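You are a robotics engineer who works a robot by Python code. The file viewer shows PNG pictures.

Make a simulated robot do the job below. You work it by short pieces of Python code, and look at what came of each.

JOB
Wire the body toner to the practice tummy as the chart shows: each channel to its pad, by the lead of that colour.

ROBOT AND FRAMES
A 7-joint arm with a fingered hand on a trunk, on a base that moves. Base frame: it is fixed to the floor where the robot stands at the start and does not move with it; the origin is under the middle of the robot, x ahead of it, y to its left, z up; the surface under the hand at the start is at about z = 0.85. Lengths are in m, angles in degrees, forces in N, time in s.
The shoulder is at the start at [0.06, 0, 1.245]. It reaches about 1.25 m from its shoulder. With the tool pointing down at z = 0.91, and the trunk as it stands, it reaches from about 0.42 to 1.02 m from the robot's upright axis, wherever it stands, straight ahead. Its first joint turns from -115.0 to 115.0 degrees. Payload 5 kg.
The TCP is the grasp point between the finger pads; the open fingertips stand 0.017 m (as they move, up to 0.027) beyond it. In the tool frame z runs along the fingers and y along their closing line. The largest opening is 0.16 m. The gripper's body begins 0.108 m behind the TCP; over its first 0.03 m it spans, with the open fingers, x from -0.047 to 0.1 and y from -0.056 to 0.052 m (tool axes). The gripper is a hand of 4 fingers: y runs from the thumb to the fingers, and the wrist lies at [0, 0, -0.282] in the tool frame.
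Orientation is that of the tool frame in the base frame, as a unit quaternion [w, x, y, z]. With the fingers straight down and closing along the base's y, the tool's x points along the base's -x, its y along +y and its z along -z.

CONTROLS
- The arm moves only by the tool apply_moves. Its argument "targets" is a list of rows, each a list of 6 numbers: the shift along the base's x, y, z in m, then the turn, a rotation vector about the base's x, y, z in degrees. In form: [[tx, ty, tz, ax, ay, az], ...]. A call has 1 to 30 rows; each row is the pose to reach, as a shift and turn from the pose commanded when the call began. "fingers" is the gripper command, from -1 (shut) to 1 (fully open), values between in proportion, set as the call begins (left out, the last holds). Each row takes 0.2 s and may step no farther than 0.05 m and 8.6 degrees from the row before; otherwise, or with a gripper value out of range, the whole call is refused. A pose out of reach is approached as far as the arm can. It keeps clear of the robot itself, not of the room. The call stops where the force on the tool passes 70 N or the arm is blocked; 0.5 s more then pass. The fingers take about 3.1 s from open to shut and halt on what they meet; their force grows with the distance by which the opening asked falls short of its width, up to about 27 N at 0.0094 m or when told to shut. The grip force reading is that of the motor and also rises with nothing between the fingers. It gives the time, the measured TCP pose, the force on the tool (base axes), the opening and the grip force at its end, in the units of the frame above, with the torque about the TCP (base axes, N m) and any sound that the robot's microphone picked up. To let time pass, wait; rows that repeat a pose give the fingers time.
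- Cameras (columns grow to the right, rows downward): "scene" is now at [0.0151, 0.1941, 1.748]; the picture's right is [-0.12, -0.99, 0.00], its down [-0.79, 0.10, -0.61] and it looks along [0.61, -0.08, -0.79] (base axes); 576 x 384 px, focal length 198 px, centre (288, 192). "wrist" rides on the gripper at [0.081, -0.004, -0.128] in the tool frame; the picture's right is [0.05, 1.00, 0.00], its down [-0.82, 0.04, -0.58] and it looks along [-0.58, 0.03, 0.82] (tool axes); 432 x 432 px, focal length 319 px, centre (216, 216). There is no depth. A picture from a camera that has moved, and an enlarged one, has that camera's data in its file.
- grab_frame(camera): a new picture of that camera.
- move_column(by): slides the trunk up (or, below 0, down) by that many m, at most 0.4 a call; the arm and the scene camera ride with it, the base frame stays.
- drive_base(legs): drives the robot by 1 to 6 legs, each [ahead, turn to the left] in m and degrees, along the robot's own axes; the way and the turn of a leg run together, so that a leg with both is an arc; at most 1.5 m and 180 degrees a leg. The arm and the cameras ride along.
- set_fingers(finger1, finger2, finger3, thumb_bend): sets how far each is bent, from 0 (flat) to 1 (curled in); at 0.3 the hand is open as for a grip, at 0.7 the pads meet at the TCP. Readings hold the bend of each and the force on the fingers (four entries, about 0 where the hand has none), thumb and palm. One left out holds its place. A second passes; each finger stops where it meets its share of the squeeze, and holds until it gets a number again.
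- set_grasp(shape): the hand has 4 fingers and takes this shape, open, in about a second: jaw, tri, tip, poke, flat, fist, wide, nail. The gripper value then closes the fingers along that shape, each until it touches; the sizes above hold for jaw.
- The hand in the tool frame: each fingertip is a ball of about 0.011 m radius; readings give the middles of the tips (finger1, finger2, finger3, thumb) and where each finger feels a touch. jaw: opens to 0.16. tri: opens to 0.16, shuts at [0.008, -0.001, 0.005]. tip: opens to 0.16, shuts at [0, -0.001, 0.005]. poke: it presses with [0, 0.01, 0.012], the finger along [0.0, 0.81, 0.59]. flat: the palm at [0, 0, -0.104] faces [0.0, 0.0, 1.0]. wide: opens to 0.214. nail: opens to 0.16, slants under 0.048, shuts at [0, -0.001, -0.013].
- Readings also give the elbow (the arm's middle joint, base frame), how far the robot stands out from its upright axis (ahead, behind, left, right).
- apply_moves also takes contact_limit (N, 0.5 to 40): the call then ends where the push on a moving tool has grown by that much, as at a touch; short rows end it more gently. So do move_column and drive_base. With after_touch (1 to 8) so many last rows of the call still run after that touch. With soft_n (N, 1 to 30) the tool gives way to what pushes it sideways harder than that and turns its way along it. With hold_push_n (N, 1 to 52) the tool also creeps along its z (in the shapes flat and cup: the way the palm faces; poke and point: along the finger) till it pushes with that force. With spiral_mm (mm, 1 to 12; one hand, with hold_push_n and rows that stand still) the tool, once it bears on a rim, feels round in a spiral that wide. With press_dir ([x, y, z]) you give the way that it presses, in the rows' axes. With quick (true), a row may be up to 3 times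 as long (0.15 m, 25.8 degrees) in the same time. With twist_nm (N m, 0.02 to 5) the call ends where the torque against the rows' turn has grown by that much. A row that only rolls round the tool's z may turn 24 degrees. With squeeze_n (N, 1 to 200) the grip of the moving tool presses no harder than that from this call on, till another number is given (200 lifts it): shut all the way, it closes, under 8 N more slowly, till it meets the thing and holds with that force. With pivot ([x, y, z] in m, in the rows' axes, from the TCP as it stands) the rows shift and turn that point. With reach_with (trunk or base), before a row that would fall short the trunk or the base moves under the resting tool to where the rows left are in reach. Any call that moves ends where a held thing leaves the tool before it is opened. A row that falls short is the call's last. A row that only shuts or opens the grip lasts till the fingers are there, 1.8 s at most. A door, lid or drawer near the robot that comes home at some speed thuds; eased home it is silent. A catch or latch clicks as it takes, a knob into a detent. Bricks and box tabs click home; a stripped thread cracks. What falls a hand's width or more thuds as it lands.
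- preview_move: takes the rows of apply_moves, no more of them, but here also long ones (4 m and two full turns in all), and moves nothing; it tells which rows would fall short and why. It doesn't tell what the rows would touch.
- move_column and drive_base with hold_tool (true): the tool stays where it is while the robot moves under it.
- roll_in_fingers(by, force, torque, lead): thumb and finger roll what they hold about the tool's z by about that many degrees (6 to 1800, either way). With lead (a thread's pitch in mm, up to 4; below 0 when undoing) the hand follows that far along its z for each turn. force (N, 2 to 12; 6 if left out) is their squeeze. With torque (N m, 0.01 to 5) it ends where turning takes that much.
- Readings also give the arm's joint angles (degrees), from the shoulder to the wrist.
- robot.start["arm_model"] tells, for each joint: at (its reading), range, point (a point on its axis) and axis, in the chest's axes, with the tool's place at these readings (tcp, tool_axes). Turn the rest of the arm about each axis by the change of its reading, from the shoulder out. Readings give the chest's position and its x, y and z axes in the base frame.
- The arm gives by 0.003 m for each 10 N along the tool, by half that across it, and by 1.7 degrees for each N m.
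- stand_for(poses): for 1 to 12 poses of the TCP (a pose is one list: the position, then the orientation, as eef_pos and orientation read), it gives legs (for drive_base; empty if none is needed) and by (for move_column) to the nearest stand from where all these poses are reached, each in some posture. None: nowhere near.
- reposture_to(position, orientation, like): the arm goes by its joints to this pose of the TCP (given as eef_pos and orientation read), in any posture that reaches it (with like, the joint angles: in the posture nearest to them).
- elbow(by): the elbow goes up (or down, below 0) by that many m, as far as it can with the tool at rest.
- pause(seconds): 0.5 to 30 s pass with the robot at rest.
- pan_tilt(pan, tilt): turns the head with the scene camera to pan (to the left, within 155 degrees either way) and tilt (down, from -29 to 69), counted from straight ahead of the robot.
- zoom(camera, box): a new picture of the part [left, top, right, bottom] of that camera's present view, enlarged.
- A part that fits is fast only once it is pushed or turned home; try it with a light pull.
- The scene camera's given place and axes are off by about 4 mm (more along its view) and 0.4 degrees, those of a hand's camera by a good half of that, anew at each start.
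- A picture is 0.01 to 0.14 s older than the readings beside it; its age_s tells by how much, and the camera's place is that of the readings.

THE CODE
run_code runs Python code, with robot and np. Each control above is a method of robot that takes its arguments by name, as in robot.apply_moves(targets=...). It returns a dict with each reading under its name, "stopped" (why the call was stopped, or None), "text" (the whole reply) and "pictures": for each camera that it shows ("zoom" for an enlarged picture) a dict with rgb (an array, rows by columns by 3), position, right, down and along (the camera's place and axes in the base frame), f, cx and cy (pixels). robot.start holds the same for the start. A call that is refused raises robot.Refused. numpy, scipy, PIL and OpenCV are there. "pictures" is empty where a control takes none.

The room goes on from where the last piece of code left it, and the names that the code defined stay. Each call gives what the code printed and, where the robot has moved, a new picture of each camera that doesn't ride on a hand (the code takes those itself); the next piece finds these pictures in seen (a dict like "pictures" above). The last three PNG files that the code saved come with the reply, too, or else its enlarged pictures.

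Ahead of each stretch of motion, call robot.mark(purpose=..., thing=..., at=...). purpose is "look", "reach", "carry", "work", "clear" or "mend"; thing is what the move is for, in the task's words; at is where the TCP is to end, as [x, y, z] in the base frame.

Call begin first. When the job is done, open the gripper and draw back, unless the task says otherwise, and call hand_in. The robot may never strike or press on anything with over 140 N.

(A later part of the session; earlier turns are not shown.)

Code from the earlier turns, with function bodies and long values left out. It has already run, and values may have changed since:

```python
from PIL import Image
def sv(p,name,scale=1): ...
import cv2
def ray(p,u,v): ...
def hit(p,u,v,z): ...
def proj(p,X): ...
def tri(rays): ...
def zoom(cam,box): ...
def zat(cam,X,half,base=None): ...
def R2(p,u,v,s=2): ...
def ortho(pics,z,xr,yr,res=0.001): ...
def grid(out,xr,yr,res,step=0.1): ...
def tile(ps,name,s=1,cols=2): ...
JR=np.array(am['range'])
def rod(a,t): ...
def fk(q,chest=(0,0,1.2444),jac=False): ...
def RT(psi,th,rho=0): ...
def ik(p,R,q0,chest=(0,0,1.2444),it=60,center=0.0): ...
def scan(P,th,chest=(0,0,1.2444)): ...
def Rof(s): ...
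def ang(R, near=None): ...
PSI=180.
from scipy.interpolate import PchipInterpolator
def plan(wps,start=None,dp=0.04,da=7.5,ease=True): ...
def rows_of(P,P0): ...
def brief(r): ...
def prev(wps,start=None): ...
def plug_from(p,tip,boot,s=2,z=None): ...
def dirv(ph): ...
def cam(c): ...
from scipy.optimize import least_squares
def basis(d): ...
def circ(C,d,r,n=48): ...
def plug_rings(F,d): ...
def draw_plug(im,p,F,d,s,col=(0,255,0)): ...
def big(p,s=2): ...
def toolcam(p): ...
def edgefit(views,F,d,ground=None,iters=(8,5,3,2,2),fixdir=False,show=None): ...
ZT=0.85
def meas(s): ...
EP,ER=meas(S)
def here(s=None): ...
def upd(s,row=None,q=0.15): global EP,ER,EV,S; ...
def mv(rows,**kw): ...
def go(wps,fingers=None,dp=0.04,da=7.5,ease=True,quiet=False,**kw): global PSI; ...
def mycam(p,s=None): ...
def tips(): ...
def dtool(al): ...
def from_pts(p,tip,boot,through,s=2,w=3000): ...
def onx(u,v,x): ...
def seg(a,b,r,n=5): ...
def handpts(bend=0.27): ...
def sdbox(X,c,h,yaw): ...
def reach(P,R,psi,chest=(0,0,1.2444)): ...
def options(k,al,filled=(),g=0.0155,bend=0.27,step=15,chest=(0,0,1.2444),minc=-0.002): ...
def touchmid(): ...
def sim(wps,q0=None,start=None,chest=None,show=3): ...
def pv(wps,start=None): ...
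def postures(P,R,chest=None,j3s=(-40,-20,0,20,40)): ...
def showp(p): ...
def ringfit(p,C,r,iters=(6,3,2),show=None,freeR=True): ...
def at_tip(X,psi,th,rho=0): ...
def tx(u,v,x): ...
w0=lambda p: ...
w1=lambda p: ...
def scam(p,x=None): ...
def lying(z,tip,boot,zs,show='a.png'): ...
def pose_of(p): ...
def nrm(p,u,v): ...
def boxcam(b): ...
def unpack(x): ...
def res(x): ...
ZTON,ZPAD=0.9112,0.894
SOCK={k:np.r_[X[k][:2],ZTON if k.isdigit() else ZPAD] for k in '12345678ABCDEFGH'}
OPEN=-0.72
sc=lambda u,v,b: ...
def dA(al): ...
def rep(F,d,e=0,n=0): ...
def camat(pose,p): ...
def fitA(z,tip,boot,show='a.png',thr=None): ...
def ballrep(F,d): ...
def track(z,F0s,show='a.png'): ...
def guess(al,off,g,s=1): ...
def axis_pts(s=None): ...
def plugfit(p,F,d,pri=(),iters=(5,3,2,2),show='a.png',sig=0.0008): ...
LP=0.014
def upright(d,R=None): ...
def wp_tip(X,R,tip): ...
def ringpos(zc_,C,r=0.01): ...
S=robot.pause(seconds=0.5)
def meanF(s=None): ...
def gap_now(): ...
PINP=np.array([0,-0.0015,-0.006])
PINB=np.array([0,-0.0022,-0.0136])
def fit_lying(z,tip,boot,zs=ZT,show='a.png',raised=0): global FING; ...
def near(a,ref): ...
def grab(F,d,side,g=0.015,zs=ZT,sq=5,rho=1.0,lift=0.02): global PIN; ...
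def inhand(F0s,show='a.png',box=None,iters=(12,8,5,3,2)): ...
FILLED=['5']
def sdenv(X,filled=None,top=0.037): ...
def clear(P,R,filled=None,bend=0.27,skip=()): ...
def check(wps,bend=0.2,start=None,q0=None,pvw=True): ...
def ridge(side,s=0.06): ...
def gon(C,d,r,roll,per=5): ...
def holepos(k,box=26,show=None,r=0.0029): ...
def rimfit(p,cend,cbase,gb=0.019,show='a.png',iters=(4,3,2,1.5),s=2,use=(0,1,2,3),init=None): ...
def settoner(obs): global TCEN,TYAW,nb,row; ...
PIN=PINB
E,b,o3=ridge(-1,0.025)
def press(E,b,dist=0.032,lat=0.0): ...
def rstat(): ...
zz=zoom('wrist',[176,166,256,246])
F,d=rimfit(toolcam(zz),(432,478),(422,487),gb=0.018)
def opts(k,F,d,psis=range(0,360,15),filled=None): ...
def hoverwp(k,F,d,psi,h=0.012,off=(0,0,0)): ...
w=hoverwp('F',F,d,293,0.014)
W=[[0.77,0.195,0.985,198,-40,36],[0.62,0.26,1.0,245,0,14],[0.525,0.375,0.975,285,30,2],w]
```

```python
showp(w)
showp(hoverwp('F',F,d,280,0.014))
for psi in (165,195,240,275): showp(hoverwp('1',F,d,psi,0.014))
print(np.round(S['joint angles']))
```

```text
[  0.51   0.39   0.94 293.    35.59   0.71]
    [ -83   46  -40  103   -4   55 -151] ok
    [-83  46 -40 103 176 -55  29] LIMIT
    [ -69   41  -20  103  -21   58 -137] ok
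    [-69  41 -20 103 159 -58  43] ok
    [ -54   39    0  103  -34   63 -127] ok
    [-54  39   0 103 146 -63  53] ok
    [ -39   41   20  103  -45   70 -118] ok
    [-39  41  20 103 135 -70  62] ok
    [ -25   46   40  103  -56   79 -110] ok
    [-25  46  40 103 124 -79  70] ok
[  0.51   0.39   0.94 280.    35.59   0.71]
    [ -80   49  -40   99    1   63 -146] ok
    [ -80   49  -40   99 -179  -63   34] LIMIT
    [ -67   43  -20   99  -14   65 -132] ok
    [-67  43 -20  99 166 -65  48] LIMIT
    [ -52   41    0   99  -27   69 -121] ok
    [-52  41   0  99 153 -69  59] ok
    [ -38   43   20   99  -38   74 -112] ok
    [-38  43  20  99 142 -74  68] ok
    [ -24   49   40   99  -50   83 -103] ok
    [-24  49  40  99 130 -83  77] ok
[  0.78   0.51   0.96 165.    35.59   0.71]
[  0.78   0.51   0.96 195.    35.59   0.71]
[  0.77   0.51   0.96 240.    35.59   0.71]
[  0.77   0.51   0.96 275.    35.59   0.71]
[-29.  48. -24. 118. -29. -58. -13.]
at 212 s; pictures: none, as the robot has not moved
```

```python
def jway(pts,qg,q0=None,n=10,psi0=None,warp=1.0):
    """waypoints through positions pts (first = start) with the wrist joints going straight to qg"""
    q0=np.array(S['joint angles'] if q0 is None else q0,float);qg=np.array(qg,float);pts=np.array(pts,float);ch=S['chest position']
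    t=np.r_[0,np.cumsum(np.linalg.norm(np.diff(pts,axis=0),axis=1))];f=PchipInterpolator(t/t[-1],pts);W=[];q=q0.copy();ps=PSI if psi0 is None else psi0
    for s in np.arange(1,n+1)/n:
        u=s**warp;qq=q0+(qg-q0)*u
        def res(x):
            qq[[0,1,3]]=x;p,R=fk(qq,ch);return p+R@PIN-f(s)
        x=least_squares(res,q[[0,1,3]]).x;qq[[0,1,3]]=x;q=qq.copy();a=ang(fk(q,ch)[1],ps);ps=a[0];W.append(list(f(s))+list(a))
    return W
qg=[-69,41,-20,103,-21,58,-137]
W=jway([here()[:3],[0.78,0.20,0.985],[0.62,0.26,1.0],[0.525,0.375,0.98],w[:3]],qg)[:-1]+[w]
print(np.round(W,2)); q=sim(W,show=2); print(check(W,bend=0.28))
```

```text
[[  0.8    0.2    0.97 185.45 -54.34  32.42]
 [  0.77   0.2    0.99 187.81 -51.35  19.5 ]
 [  0.73   0.21   0.99 193.06 -46.21   7.14]
 [  0.68   0.23   1.   201.74 -39.19  -3.93]
 [  0.64   0.25   1.   213.87 -29.88 -13.13]
 [  0.61   0.27   1.   229.1  -17.98 -19.59]
 [  0.57   0.31   1.   247.49  -3.8  -22.1 ]
 [  0.55   0.34   0.99 266.21  10.92 -19.67]
 [  0.53   0.37   0.98 281.82  23.94 -12.24]
 [  0.51   0.39   0.94 293.    35.59   0.71]]
1 [  0.81   0.21   0.96 185.01 -54.52  37.79] [-33  43 -28 121 -30 -52 -17] 0.0000 elbow [0.38 0.18 1.48]
3 [  0.78   0.2    0.98 186.84 -52.6   23.57] [-40  37 -33 124 -31 -41 -26] 0.0000 elbow [0.33 0.2  1.52]
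5 [  0.74   0.21   0.99 191.13 -47.99  10.78] [-47  33 -37 127 -36 -30 -33] 0.0000 elbow [0.28 0.2  1.54]
7 [  0.7    0.22   1.   198.25 -41.93  -0.19] [-52  29 -38 128 -42 -20 -38] 0.0000 elbow [0.25 0.2  1.56]
9 [  0.66   0.24   1.   207.82 -34.5   -9.18] [-53  24 -33 129 -53  -8 -40] 0.0001 elbow [0.22 0.18 1.58]
11 [  0.63   0.26   1.   219.4  -25.56 -16.05] [-34  20  -6 128 -61   9 -45] 0.0000 elbow [0.24 0.11 1.6 ]
13 [  0.6    0.28   1.   232.68 -15.21 -20.33] [-25  20   9 126 -53  21 -64] 0.0001 elbow [0.25 0.1  1.6 ]
15 [  0.58   0.3    1.   247.03  -4.16 -22.1 ] [-25  22  15 123 -49  31 -77] 0.0000 elbow [0.26 0.11 1.59]
17 [  0.55   0.33   0.99 261.37   7.04 -20.64] [-27  25  19 119 -47  41 -88] 0.0000 elbow [0.27 0.13 1.58]
19 [  0.54   0.36   0.99 274.64  17.73 -16.61] [-30  29  22 114 -47  51 -98] 0.0000 elbow [0.29 0.15 1.56]
21 [  0.52   0.38   0.97 285.38  27.37  -9.26] [ -33   34   24  109  -47   61 -107] 0.0000 elbow [0.31 0.19 1.53]
23 [  0.51   0.39   0.94 293.    35.59   0.71] [ -36   42   24  103  -47   71 -116] 0.0000 elbow [0.34 0.23 1.49]
clear min (0.0252, 'f3/tummy') at row 23 of 23 end (0.0252, 'f3/tummy') | q end [ -36   42   24  103  -47   71 -116] max dq 17.0 ik err 0.0001 elbow [0.34 0.23 1.49]
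[  0.508   0.395   0.945 293.     35.585   0.709] 23 rows: every row is in reach
True
at 212 s; pictures: scene
```

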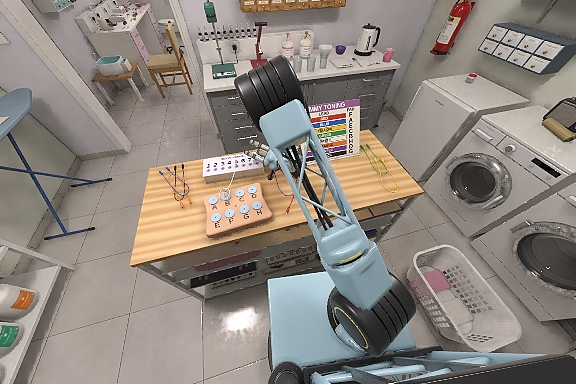

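```python
def qpath(W,q0=None,start=None):
    P,P0=plan(W,start,ease=False);q=np.array(S['joint angles'] if q0 is None else q0,float);Q=[q];er=0
    for p in P:
        R=RT(*p[3:]);q,n=ik(p[:3]-R@PIN,R,q,S['chest position']);Q.append(q);er=max(er,n)
    return np.array(Q),er
def bestway(pts,w,sign=None,q0=None,start=None,j3s=(-50,-40,-30,-20,-10,0,15,30),warps=(1.0,),verbose=True):
    R=RT(*w[3:]);out=[];start=here() if start is None else np.array(start,float)
    for qg in postures(np.array(w[:3])-R@PIN,R,j3s=j3s):
        if not ((qg>JR[:,0]+3)&(qg<JR[:,1]-3)).all() or (sign and qg[5]*sign<0): continue
        for wp_ in warps:
            W=jway([start[:3]]+list(pts)+[w[:3]],qg,q0,psi0=start[3],warp=wp_);w2=list(w);w2[3]=near(w[3],W[-1][3]);W=W[:-1]+[w2]
            Q,er=qpath(W,q0,start);c=np.abs(np.diff(Q,axis=0)).sum(0)@[2,2,2,2,1,1,0.7]+er*1e5+5*np.maximum(0,np.maximum(Q-JR[:,1]+8,JR[:,0]+8-Q)).max(0).sum()
            out.append((c,W,Q,qg,wp_))
    out.sort(key=lambda x:x[0])
    if verbose:
        for c,W,Q,qg,wp_ in out[:3]: print('cost %.0f'%c,'aim',np.round(qg).astype(int),'warp',wp_,'ends',np.round(Q[-1]).astype(int),'rows',len(Q)-1,'max dq %.0f'%np.abs(np.diff(Q,axis=0)).max(),'psi %.0f'%W[-1][3])
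    return out[0][1]
W=bestway([[0.78,0.20,0.985],[0.62,0.26,1.005],[0.525,0.375,0.98]],w,warps=(0.8,1,1.25))
q=sim(W,show=2); print(check(W,bend=0.28))
```

```text
cost 470 aim [-69  41 -20 103 159 -58  43] warp 0.8 ends [-46  40  11 103 140 -66  59] rows 33 max dq 8 psi -67
cost 475 aim [-62  39 -10 103 153 -60  48] warp 0.8 ends [-44  40  13 103 139 -67  59] rows 32 max dq 8 psi -67
cost 478 aim [-54  39   0 103 146 -63  53] warp 0.8 ends [-43  40  15 103 138 -68  60] rows 32 max dq 8 psi -67
1 [  0.82   0.21   0.94 178.78 -54.14  49.81] [-29  46 -23 120 -23 -58 -11] 0.0000 elbow [0.41 0.18 1.46]
3 [  0.81   0.2    0.96 164.37 -50.79  58.29] [-31  44 -21 124  -9 -58  -8] 0.0000 elbow [0.39 0.18 1.47]
5 [  0.79   0.2    0.98 146.67 -44.52  65.74] [-35  42 -19 126   8 -58  -6] 0.0000 elbow [0.37 0.2  1.48]
7 [  0.77   0.2    0.99 125.86 -31.26  72.02] [-37  41 -17 128  19 -59  -3] 0.0000 elbow [0.35 0.2  1.49]
9 [  0.76   0.2    0.99 105.05 -16.39  73.94] [-39  40 -15 129  29 -59  -2] 0.0000 elbow [0.34 0.21 1.5 ]
11 [ 0.74  0.2   0.99 84.24  0.52 74.8 ] [-40  39 -14 129  36 -60   0] 0.0000 elbow [0.33 0.22 1.5 ]
13 [ 0.73  0.21  1.   63.43 17.59 75.15] [-42  39 -12 130  42 -62   2] 0.0000 elbow [0.33 0.22 1.5 ]
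15 [ 0.71  0.22  1.   42.62 34.12 73.3 ] [-43  39 -10 130  50 -64   5] 0.0000 elbow [0.32 0.23 1.5 ]
17 [ 0.68  0.23  1.   21.8  49.39 68.24] [-45  38  -7 130  59 -66   8] 0.0000 elbow [0.3  0.24 1.51]
19 [ 0.65  0.24  1.    2.88 60.35 58.83] [-48  37  -4 129  72 -68  15] 0.0000 elbow [0.29 0.25 1.51]
21 [ 0.62  0.26  1.   -9.44 63.58 48.15] [-49  37   0 126  84 -70  21] 0.0000 elbow [0.28 0.25 1.51]
23 [  0.59   0.28   1.   -18.72  63.61  36.89] [-50  37   3 122  95 -71  28] 0.0000 elbow [0.27 0.26 1.52]
25 [  0.57   0.31   1.   -26.62  60.85  25.96] [-50  37   5 118 104 -71  35] 0.0000 elbow [0.27 0.26 1.52]
27 [  0.55   0.34   0.99 -34.57  56.02  16.05] [-50  37   7 114 114 -71  41] 0.0000 elbow [0.27 0.26 1.52]
29 [  0.54   0.36   0.99 -43.68  49.72   7.93] [-49  37   9 110 122 -70  47] 0.0000 elbow [0.27 0.26 1.52]
31 [  0.52   0.38   0.97 -54.59  42.52   2.84] [-48  37  11 107 131 -68  52] 0.0000 elbow [0.28 0.25 1.51]
33 [  0.51   0.39   0.94 -67.    35.59   0.71] [-46  40  11 103 140 -66  59] 0.0000 elbow [0.3  0.26 1.5 ]
clear min (0.0252, 'f3/tummy') at row 33 of 33 end (0.0252, 'f3/tummy') | q end [-46  40  11 103 140 -66  59] max dq 8.0 ik err 0.0000 elbow [0.3  0.26 1.5 ]
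[  0.508   0.395   0.945 -67.     35.585   0.709] 17 rows: every row is in reach
True
at 212 s; pictures: scene
```

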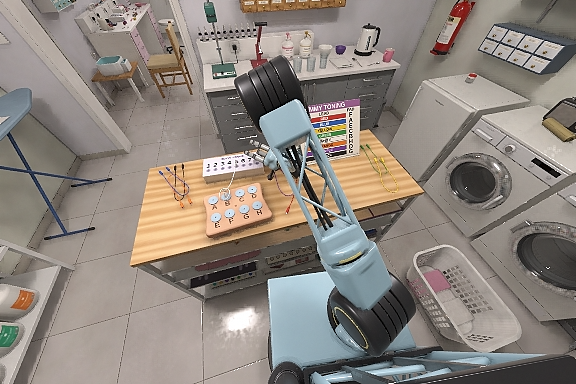

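```python
W=bestway([[0.78,0.20,0.985],[0.62,0.26,1.005],[0.525,0.375,0.98]],w,sign=1,warps=(0.7,0.85,1,1.25,1.5))
q=sim(W,show=2); print(check(W,bend=0.28))
```

```text
cost 663 aim [ -90   51  -50  103    6   56 -160] warp 0.7 ends [ -47   39   10  103  -39   66 -122] rows 24 max dq 9 psi 293
cost 667 aim [ -90   51  -50  103    6   56 -160] warp 1.5 ends [ -52   39    3  103  -35   64 -125] rows 24 max dq 9 psi 293
cost 672 aim [ -90   51  -50  103    6   56 -160] warp 0.85 ends [ -48   39    9  103  -39   66 -123] rows 23 max dq 11 psi 293
1 [  0.82   0.21   0.94 185.1  -54.59  37.92] [-32  46 -27 119 -29 -52 -17] 0.0000 elbow [0.4  0.19 1.46]
3 [  0.81   0.2    0.96 186.8  -54.32  23.62] [-39  43 -33 120 -28 -43 -26] 0.0000 elbow [0.36 0.21 1.48]
5 [  0.79   0.2    0.97 189.28 -53.43   9.5 ] [-48  41 -40 122 -26 -35 -36] 0.0000 elbow [0.32 0.24 1.5 ]
7 [  0.77   0.2    0.99 193.19 -48.3   -3.3 ] [-54  38 -44 123 -30 -24 -43] 0.0000 elbow [0.28 0.25 1.51]
9 [  0.73   0.21   1.   200.37 -40.64 -13.98] [-59  35 -45 123 -37 -13 -48] 0.0000 elbow [0.25 0.25 1.53]
11 [  0.69   0.22   1.   211.15 -30.46 -21.41] [-58  29 -38 124 -47  -1 -52] 0.0001 elbow [0.23 0.21 1.56]
13 [  0.65   0.24   1.   224.66 -18.74 -25.12] [-47  23 -20 124 -49  14 -62] 0.0000 elbow [0.23 0.16 1.59]
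15 [  0.61   0.26   1.   239.24  -6.69 -25.11] [-40  21  -7 122 -43  25 -79] 0.0000 elbow [0.23 0.14 1.59]
17 [  0.58   0.29   1.   253.83   4.45 -23.05] [-39  23  -1 120 -40  34 -92] 0.0000 elbow [0.24 0.15 1.59]
19 [  0.56   0.33   1.   267.56  14.36 -18.7 ] [ -41   26    4  116  -38   43 -102] 0.0000 elbow [0.25 0.17 1.57]
21 [  0.53   0.36   0.99 279.73  23.03 -12.25] [ -43   30    8  111  -38   53 -111] 0.0000 elbow [0.27 0.2  1.55]
23 [  0.51   0.39   0.96 289.3   31.38  -3.93] [ -45   36   10  106  -38   62 -119] 0.0000 elbow [0.28 0.24 1.52]
24 [  0.51   0.39   0.94 293.    35.59   0.71] [ -47   39   10  103  -39   66 -122] 0.0000 elbow [0.3  0.26 1.5 ]
clear min (0.0252, 'f3/tummy') at row 24 of 24 end (0.0252, 'f3/tummy') | q end [ -47   39   10  103  -39   66 -122] max dq 9.0 ik err 0.0001 elbow [0.3  0.26 1.5 ]
[  0.508   0.395   0.945 293.     35.585   0.709] 24 rows: every row is in reach
True
at 212 s; pictures: scene
```

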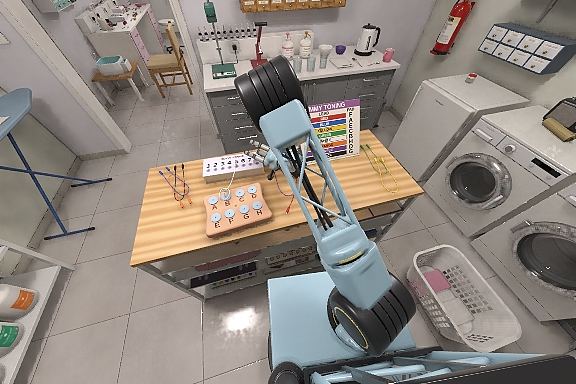

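```python
robot.mark(purpose='carry',thing='red lead plug to pad F',at=[float(v) for v in w[:3]])
go(W); print(S['finger forces'])
zz=zoom('wrist',[176,166,256,246]); F,d=rimfit(toolcam(zz),None,None,gb=0.022,init=(F,d))
p=mycam(cam('wrist')); im=big(p)
for k in 'ABCDEFGH':
    u=proj(p,SOCK[k])*2; cv2.drawMarker(im,(int(u[0]),int(u[1])),(0,255,0),0,10)
Image.fromarray(im).save('w0.png')
```

```text
t=217.6 pinch [0.5089 0.3949 0.9456] ang [293.1  35.3   0.4] F [-0.3, 0.4, -0.3] open 0.004 grip 9.3 q [ -47   39    9  104  -39   65 -122] stopped: None
   > touch: [-, [0.0006, 0.0039, -0.0113], -, [0.002, -0.007, -0.0121]]
[0.1, 12.2, 0.0, 0.0, 12.0, 0.0]
score 36 radii [0.0028 0.0038 0.006  0.006 ]
face [-0.0101 -0.0019  0.0085] alpha 57.8 skew 0.1 tip [-0.0175 -0.0018  0.0204] err 0.00 n 0 axis z at x=0: -0.0075
   ball line: 24.1 mm behind the face, off axis 3.3 mm
   world dir [ 0.0145 -0.0539 -0.9984]
at 218 s; pictures: scene, a.png, w0.png
```

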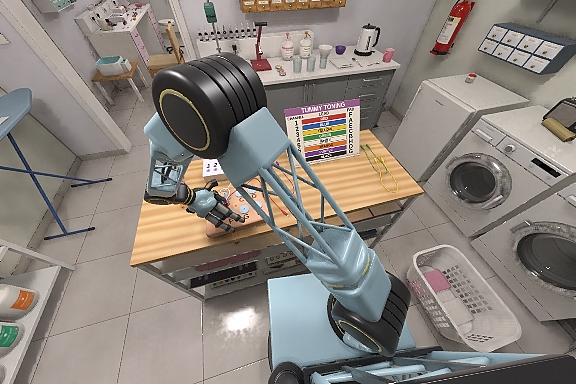

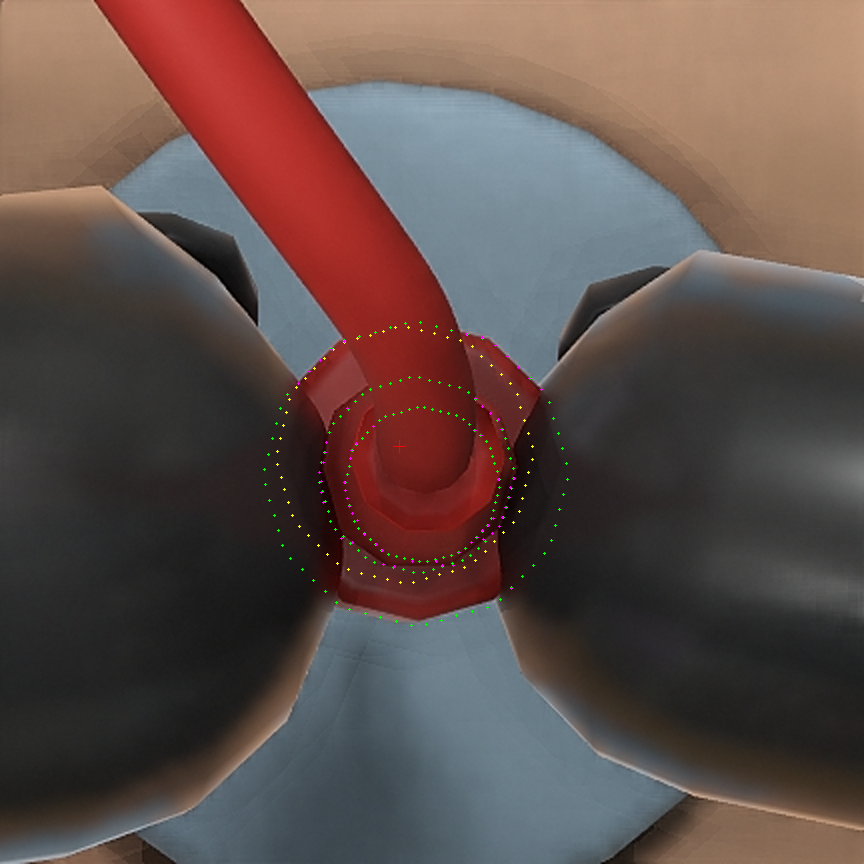

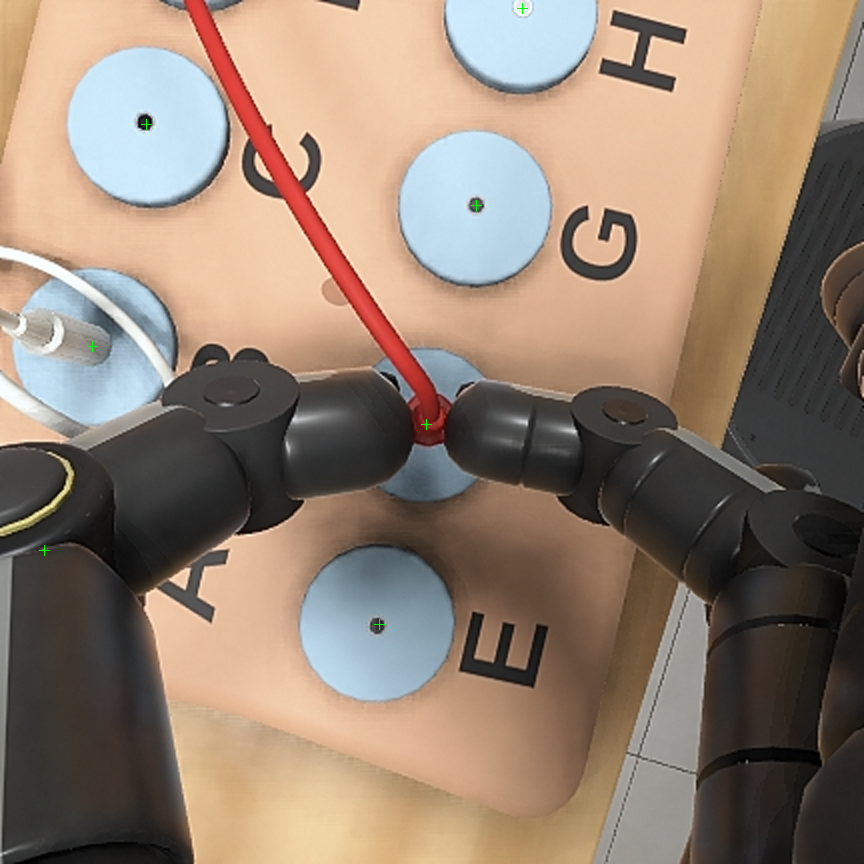

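```python
F,d=rimfit(toolcam(zz),(428,456),(420,468),gb=0.022,iters=(3,2,1.5,1.5))
off=np.mean([hit(p,u/2,v/2,ZPAD)-SOCK[k] for k,(u,v) in {'G':(476,205),'E':(377.5,625.5)}.items()],0);print(off)
```

```text
score 54 radii [0.0028 0.0039 0.0059 0.0059]
face [-0.0126 -0.0021  0.0089] alpha 53.2 skew -0.6 tip [-0.021  -0.0023  0.0201] err 0.00 n 0 axis z at x=0: -0.0079
   ball line: 25.6 mm behind the face, off axis 3.4 mm
   world dir [-0.0065  0.0253 -0.9997]
[0.0003 0.0002 0.    ]
at 218 s; pictures: a.png
```

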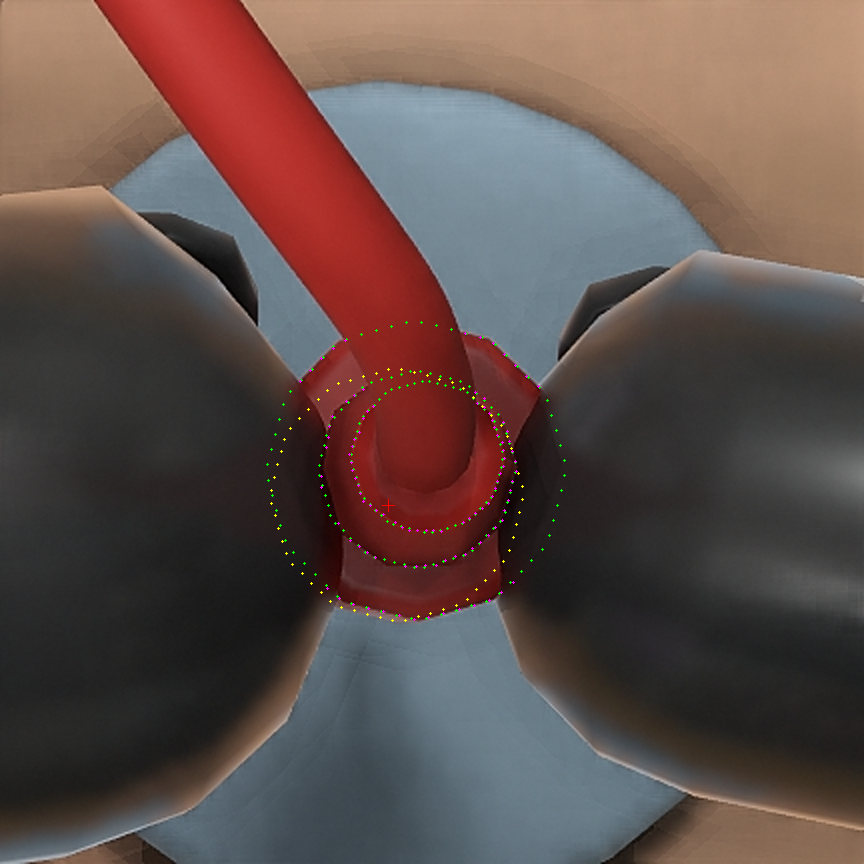

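```python
def gap(k): return ((EP+ER@F)[2]-SOCK[k][2])*1000
def enter(k,hole,what,lim=5):
    R=upright(d);tip=F+d*LP;w=wp_tip(hole+[0,0,0.004],R,tip)
    robot.mark(purpose='work',thing=what,at=[float(v) for v in (hole-R@F)])
    go([w],dp=0.005,da=3,quiet=True);print('tip off',np.round((EP+ER@tip-hole)*1000,1))
    mv([[0,0,-0.002*j] for j in range(1,12)],contact_limit=lim)
    print('stopped' if S['stopped'] else 'ran out','face above %.1f mm'%gap(k),'side',np.round((EP+ER@F-hole)[:2]*1000,1),'F',S['wrist_force'],S['finger forces'],S.get('touch'),'snap' in S['text'])
hole=SOCK['F']+off
enter('F',hole,'red plug into pad F')
zz=zoom('wrist',[176,166,256,246]); F2,d2=rimfit(toolcam(zz),None,None,gb=0.023,init=(F,d),iters=(3,2,1.5,1.5))
```

```text
tip off [ 0.4 -0.3  3.7]
stopped face above 5.9 mm side [-1.   0.3] F [-0.3, 0.0, 1.4] [0.0, 19.1, 0.1, 0.1, 18.1, 0.1] [None, [-0.0004, 0.0046, -0.0103], None, [0.001, -0.0078, -0.0121]] False
score 34 radii [0.0027 0.0038 0.006  0.006 ]
face [-0.0127 -0.002   0.0081] alpha 52.5 skew -0.6 tip [-0.0212 -0.0021  0.0192] err 0.00 n 0 axis z at x=0: -0.0084
   ball line: 25.0 mm behind the face, off axis 3.2 mm
   world dir [-0.0066  0.0125 -0.9999]
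at 221 s; pictures: scene, a.png
```

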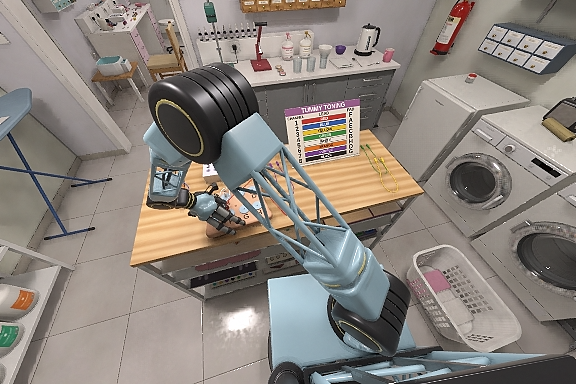

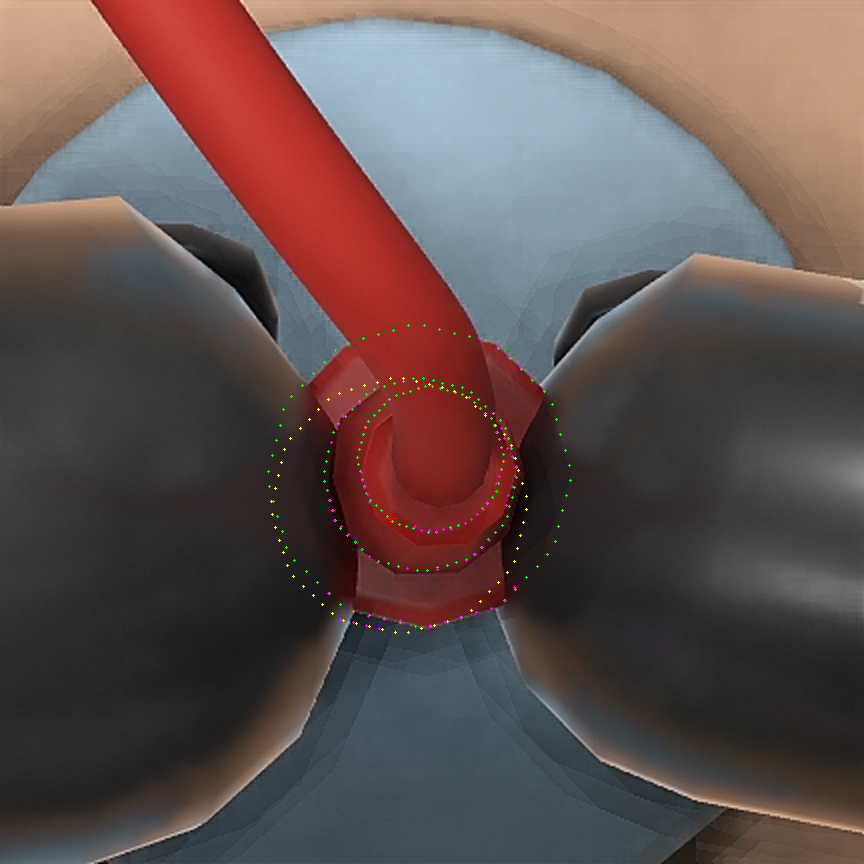

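```python
def home(k,extra=0.005):
    mv([[0,0,-0.002*j] for j in range(1,13)],contact_limit=12,fingers=-1,squeeze_n=25);sn='snap' in S['text'];g1=gap(k)
    print('stopped' if S['stopped'] else 'ran out','face above %.1f'%g1,'F',S['wrist_force'],'snap',sn)
    mv([[0,0,-extra*0.5],[0,0,-extra],[0,0,-extra],[0,0,-extra]]);upd(S)
    print('pressed',meanF(),'face above %.1f'%gap(k),'snap' in S['text'],S['finger forces'],S.get('touch'),S['bend'])
home('F')
zz=zoom('wrist',[176,166,256,246]); F2,d2=rimfit(toolcam(zz),(440,470),(430,476),gb=0.023,iters=(3,2,1.5,1.5)); print(EP+ER@F2)
```

```text
stopped face above 0.4 F [-0.9, -0.8, 1.6] snap True
pressed [-0.22 -2.57 13.72] face above -0.5 False [0.0, 25.8, 0.1, 0.1, 24.3, 0.1] [None, [-0.0006, 0.0047, -0.0081], None, [-0.0009, -0.0075, -0.0097]] [0.28, 0.74, 0.27, 0.86]
score 47 radii [0.0028 0.0039 0.006  0.006 ]
face [-0.0107 -0.002   0.0073] alpha 55.3 skew -1.2 tip [-0.0187 -0.0023  0.0188] err 0.00 n 0 axis z at x=0: -0.0081
   ball line: 23.3 mm behind the face, off axis 3.1 mm
   world dir [ 0.023  -0.0249 -0.9994]
[0.509  0.3918 0.8959]
at 224 s; pictures: scene, a.png
```

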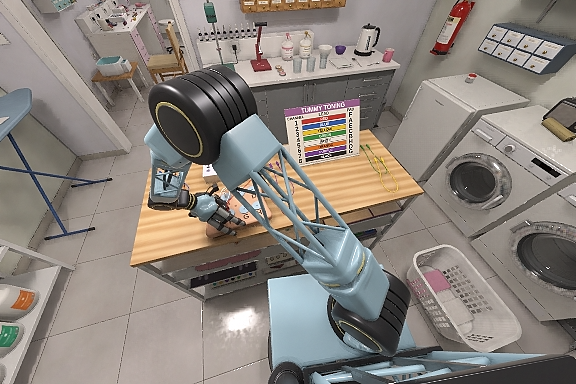

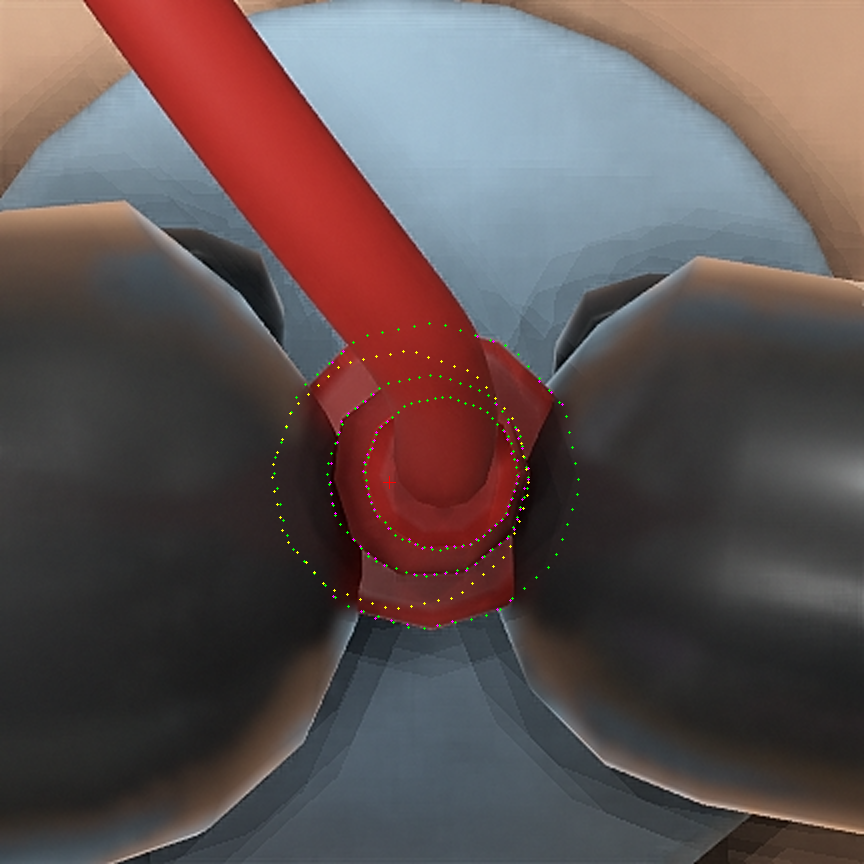

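```python
def pull(k,f=1.3):
    g0=gap(k);u=(meanF()[2]+f)*0.00042
    mv([[0,0,u*0.5],[0,0,u*0.85],[0,0,u],[0,0,u],[0,0,u]]);upd(S)
    print('pull',meanF(),'rose %.1f'%(gap(k)-g0))
pull('F')
zr=scam(zat('scene',np.array([0.56,0.14,0.86]),30)); sv(zr,'s1.png',2)
```

```text
pull [-0.24  0.06  1.4 ] rose 0.8
at 225 s; pictures: scene, s1.png
```

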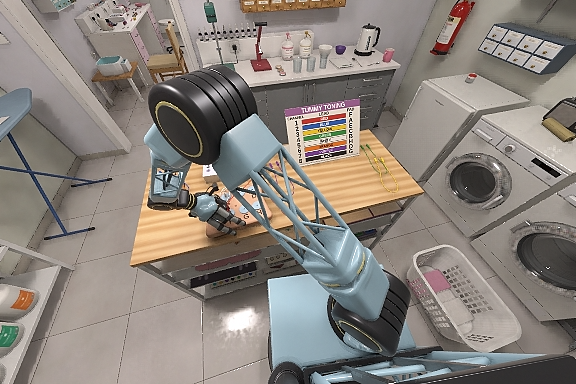

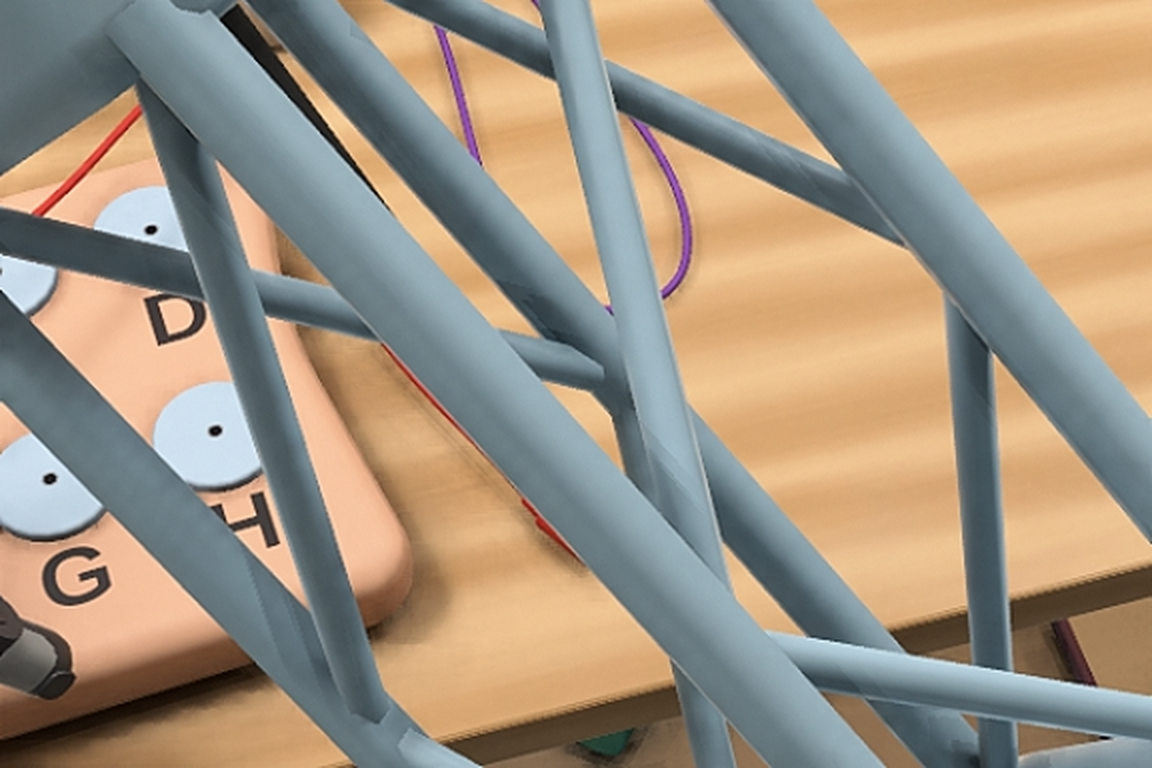

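```python
g0=gap('F');mv([[0,0,0.001],[0,0,0.002],[0,0,0.002],[0,0,0.002]]);upd(S);print(meanF(),gap('F')-g0)
a=hit(zr,527/2,503/2,0.856);b_=hit(zr,580/2,548/2,0.856);c_=hit(zr,400/2,360/2,0.853);print(a,b_,c_,np.degrees(np.arctan2(*(b_-a)[1::-1])),np.degrees(np.arctan2(*(a-c_)[1::-1])))
```

```text
[ 0.45  0.34 -3.81] 1.9855483914590355
[0.5158 0.1591 0.856 ] [0.4941 0.142  0.856 ] [0.5889 0.2006 0.853 ] -141.89639058189854 -150.44323849833637
at 227 s; pictures: scene
```

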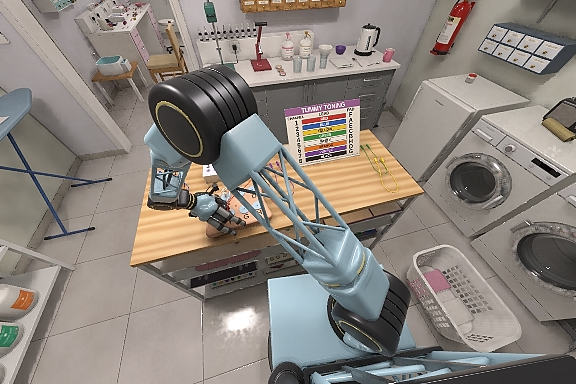

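```python
mv([[0,0,-0.003],[0,0,-0.006],[0,0,-0.009],[0,0,-0.0095],[0,0,-0.0095],[0,0,-0.0095]]);upd(S);print(meanF(),gap('F'),'snap' in S['text'])
def release(k,what,unload=0.0055,back=0.03):
    h=here();bk=-ER[:,2]
    robot.mark(purpose='clear',thing=what,at=[float(v) for v in EP+bk*back])
    if unload: mv([[0,0,unload*0.6],[0,0,unload]])
    mv([[0,0,0]],fingers=OPEN);upd(S);print('open',S['opening'],S['wrist_force'],S['finger forces'])
    if k not in FILLED: FILLED.append(k)
if meanF()[2]>11.5:
    release('F','red plug in pad F')
    PIN=PINP;h=here();bk=-ER[:,2]
    G=np.array([0.499,0.146,0.895])
    W=[list(h[:3]+bk*0.025)+list(h[3:]),list(h[:3]+bk*0.06+[0,0,0.02])+[h[3]-8,28,0],[0.50,0.33,1.04,220,8,0],[0.50,0.19,0.99,110,0,1],list(G)+[38,0,1]]
    print(check(W,bend=0.02));q=sim(W)
sv(cam('wrist'),'w0.png',1.5)
```

```text
[ 0.48 -0.95 18.54] -1.154283041933879 False
open 0.0236 [-0.3, -0.3, -0.1] [0.0, 0.0, 0.1, 0.1, 0.0, 0.1]
clear min (0.0224, 'f2/plugF') at row 1 of 36 end (0.0242, 'th/tummy') | q end [-44  27 -29 133  28  25  44] max dq 6.0 ik err 0.0002 elbow [0.26 0.17 1.57]
[ 0.499  0.146  0.895 38.     0.     1.   ] 18 rows: every row is in reach
True
1 [  0.5    0.41   0.95 292.37  35.91   0.68] [ -48   40   10  101  -38   68 -122] 0.0000 elbow [0.29 0.27 1.5 ]
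4 [  0.5    0.42   1.   274.92  22.55   0.  ] [ -42   34   12  100  -24   67 -119] 0.0000 elbow [0.29 0.21 1.54]
7 [  0.5    0.39   1.03 253.84  14.87   0.  ] [ -37   28   11  104  -13   63 -110] 0.0000 elbow [0.27 0.17 1.56]
10 [  0.5    0.35   1.04 231.98   9.82   0.  ] [-34  23   7 109  -6  58 -98] 0.0000 elbow [0.25 0.13 1.58]
13 [  0.5    0.32   1.04 209.75   6.75   0.03] [-33  20   3 114  -1  53 -84] 0.0000 elbow [0.23 0.11 1.6 ]
16 [  0.5    0.28   1.03 187.45   4.3    0.21] [-33  17  -1 118   3  48 -68] 0.0000 elbow [0.22 0.1  1.61]
19 [  0.5    0.25   1.02 165.1    2.3    0.5 ] [-34  15  -6 123   5  44 -50] 0.0000 elbow [0.21 0.09 1.61]
22 [  0.5    0.22   1.01 142.72   0.86   0.79] [-36  15 -11 126   6  39 -32] 0.0000 elbow [0.2  0.09 1.61]
25 [  0.5    0.2    1.   120.3    0.09   0.98] [-38  15 -15 128   7  36 -13] 0.0002 elbow [0.2  0.1  1.61]
28 [ 0.5   0.18  0.98 97.86  0.    1.  ] [-41  17 -20 130  10  34   5] 0.0000 elbow [0.21 0.11 1.61]
31 [ 0.5   0.16  0.95 75.41  0.    1.  ] [-43  20 -24 131  15  31  21] 0.0000 elbow [0.22 0.12 1.6 ]
34 [ 0.5   0.15  0.92 52.96  0.    1.  ] [-44  24 -27 133  22  27  35] 0.0000 elbow [0.24 0.15 1.58]
36 [ 0.5   0.15  0.9  38.    0.    1.  ] [-44  27 -29 133  28  25  44] 0.0000 elbow [0.26 0.17 1.57]
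at 230 s; pictures: scene, w0.png
```

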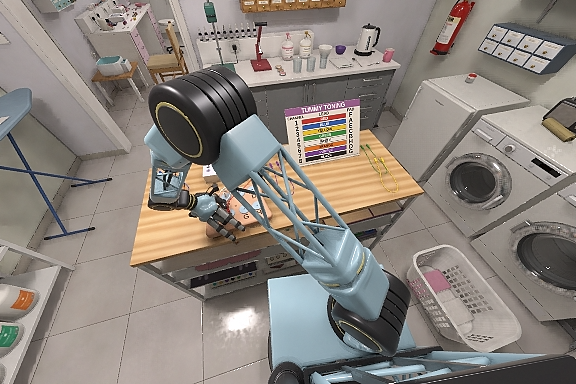

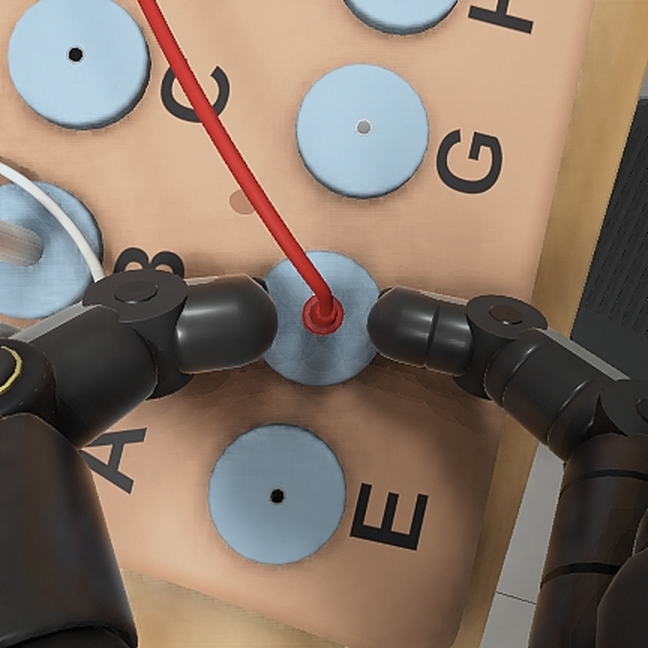

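```python
robot.mark(purpose='reach',thing='red lead, second plug',at=[0.499,0.146,0.86])
go(W)
z=mycam(zoom('wrist',[136,96,296,256])); sv(z,'w0.png',2); sv(cam('wrist'),'w1.png',1.5)
zp=scam(zat('scene',np.array([0.6,0.36,0.894]),30)); sv(zp,'s0.png',2)
```

```text
t=238.2 pinch [0.4988 0.1463 0.894 ] ang [37.9 -0.2  1.2] F [0.1, -0.7, -0.8] open 0.0231 grip 0.1 q [-44  27 -29 133  28  25  44] stopped: None
at 238 s; pictures: scene, w0.png, w1.png, s0.png
```

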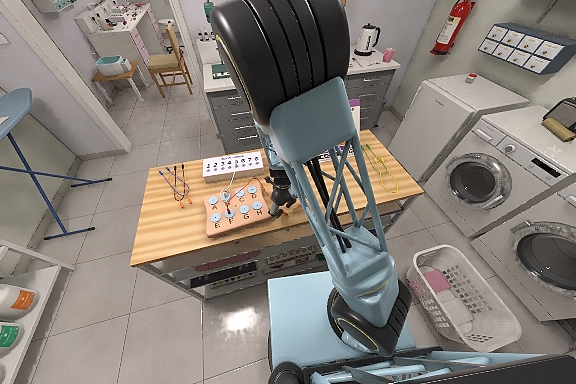

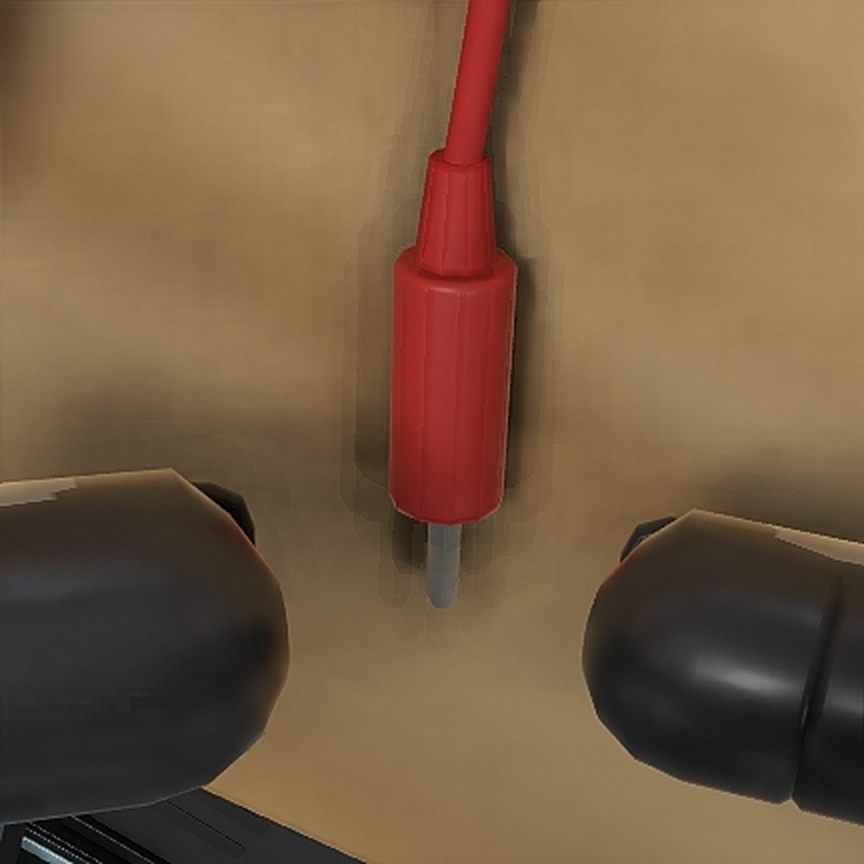

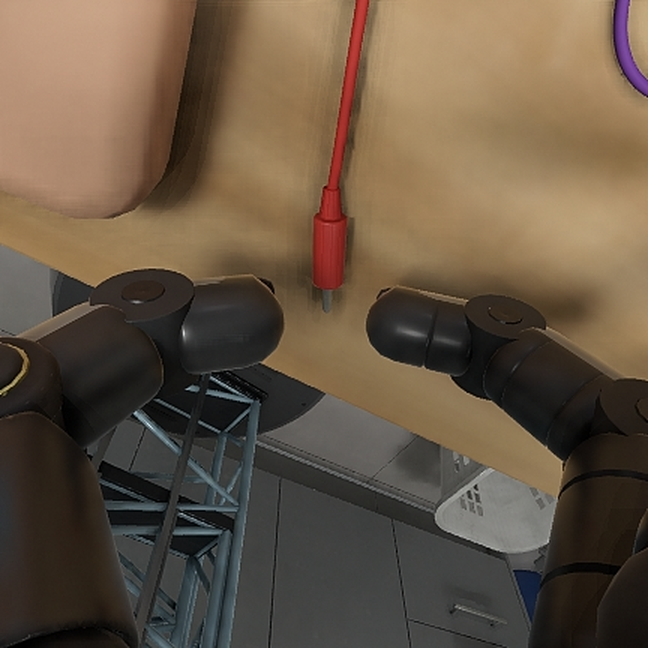

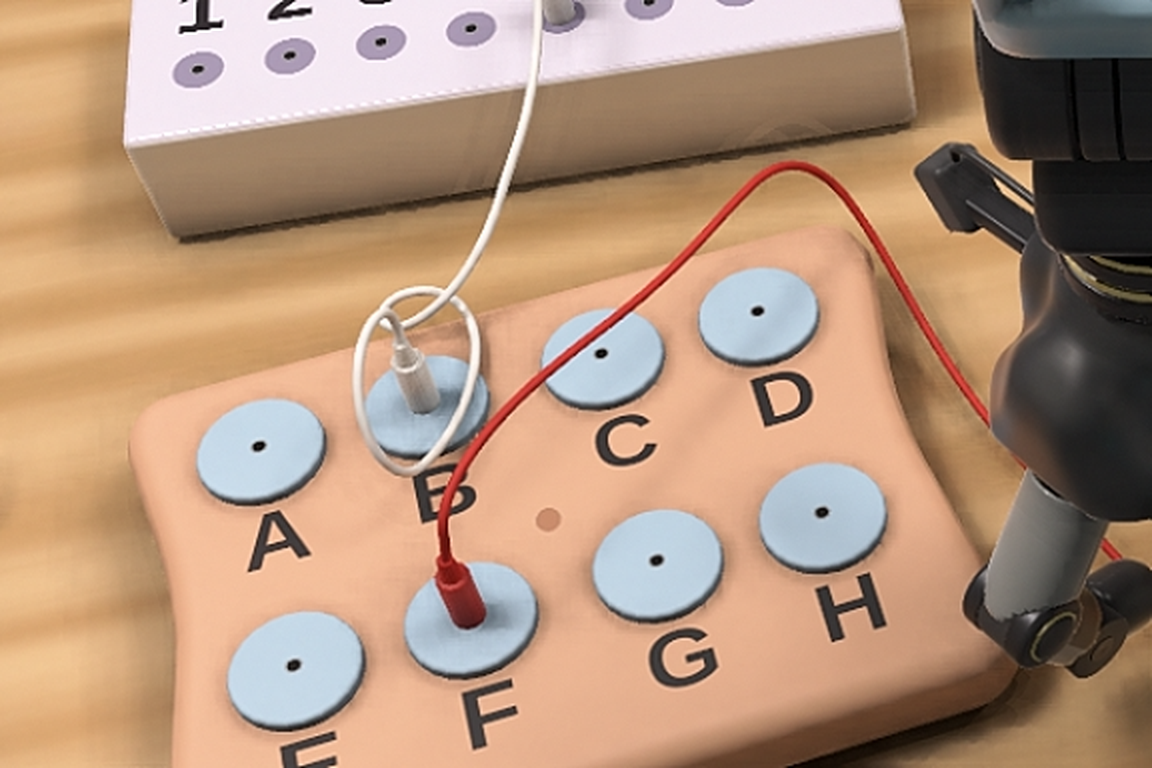

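```python
F,d,ph=fit_lying(z,(441,606),(461,157),show='w0.png')
def pick(F,d,side,what,g=0.0145,zs=ZT):
    global PIN
    G=F-d*g
    robot.mark(purpose='reach',thing=what,at=[float(G[0]),float(G[1]),zs])
    grab(F,d,side,g=g,zs=zs)
    robot.mark(purpose='carry',thing=what,at=[float(G[0]),float(G[1]),zs+0.025])
    mv([[0,0,0.006],[0,0,0.014],[0,0,0.024]]);print(S['opening'],S['finger forces'],S.get('touch'));PIN=PINB
    return inhand([guess(0,0.006,g,side)])
F,d=pick(F,d,-1,'red lead, second plug')
E,b,o3=ridge(-1,0.025)
def ridgewp(E,b,o3,lat=0.0012,D=0.034): return list(E+b*D+RT(*o3)[:,1]*lat)+list(o3)
w=ridgewp(E,b,o3)
W=bestway([[0.53,0.14,0.95],[0.66,0.15,0.99],[0.78,0.185,0.98]],w,sign=-1,warps=(0.7,0.85,1,1.25))
q=sim(W,show=3); print(check(W,bend=0.22))
```

```text
picked [0.4913 0.1364 0.856 ] 218.9 L 0.0500 fit [0.4921 0.1371 0.8578] 219.2 slope -1.5 e 0.18 n 222
down [0.5016 0.1443 0.8559] [0.1, 0.1, 0.1, 0.1, 5.6, 0.0] [None, None, None, [0.0121, -0.0574, -0.0386]] True
shut 0.0042 [3.3, 3.0, 3.2, 0.0, 9.0, 0.0] [[0.0302, 0.1102, 0.0049], [0.0001, 0.0025, -0.0091], [-0.0297, 0.11, 0.0056], [0.0121, -0.0568, -0.0401]]
0.0028 [0.1, 2.8, 0.1, 0.0, 2.9, 0.0] [None, [-0.0002, 0.002, -0.0051], None, [0.0004, -0.009, -0.0027]]
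face [-0.0151 -0.0036 -0.0016] alpha -4.1 skew -0.3 tip [-0.0291 -0.0037 -0.0026] err 0.24 n 157 axis z at x=0: -0.0005
   ball line: 14.2 mm behind the face, off axis 13.1 mm
cost 350 aim [-33  49 -30 118 -30 -59  -9] warp 1.25 ends [-32  48 -28 118 -30 -59 -10] rows 19 max dq 6 psi 185
cost 351 aim [-25  46 -20 118 -29 -56 -16] warp 1.25 ends [-28  47 -24 118 -29 -57 -14] rows 18 max dq 6 psi 185
cost 364 aim [-41  53 -40 118 -29 -63  -1] warp 1.25 ends [-36  50 -33 118 -29 -61  -6] rows 19 max dq 6 psi 185
1 [ 0.51  0.14  0.92 43.04  5.35  3.88] [-42  23 -27 135  28  20  38] 0.0000 elbow [0.24 0.14 1.59]
4 [ 0.56  0.14  0.97 57.35 11.71 17.13] [-43  18 -28 137  20   8  30] 0.0000 elbow [0.21 0.12 1.61]
7 [ 0.62  0.15  0.99 73.52 10.   31.9 ] [-42  20 -26 135  11  -5  22] 0.0000 elbow [0.22 0.12 1.6 ]
10 [ 0.68  0.15  0.99 95.72 -0.85 44.06] [-41  25 -26 133   2 -18  14] 0.0000 elbow [0.26 0.15 1.58]
13 [  0.74   0.17   0.99 125.04 -19.19  50.6 ] [-39  31 -27 129  -9 -31   6] 0.0000 elbow [0.3  0.17 1.55]
16 [  0.79   0.19   0.98 155.62 -39.14  50.82] [-36  38 -28 125 -18 -44  -2] 0.0000 elbow [0.35 0.18 1.51]
19 [  0.82   0.21   0.94 184.82 -55.    45.  ] [-32  48 -28 118 -30 -59 -10] 0.0000 elbow [0.41 0.19 1.45]
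clear min (0.0382, 'th/toner') at row 19 of 19 end (0.0382, 'th/toner') | q end [-32  48 -28 118 -30 -59 -10] max dq 5.0 ik err 0.0000 elbow [0.41 0.19 1.45]
[  0.824   0.207   0.936 184.816 -55.     45.   ] 19 rows: every row is in reach
True
at 245 s; pictures: scene, w0.png, a.png
```

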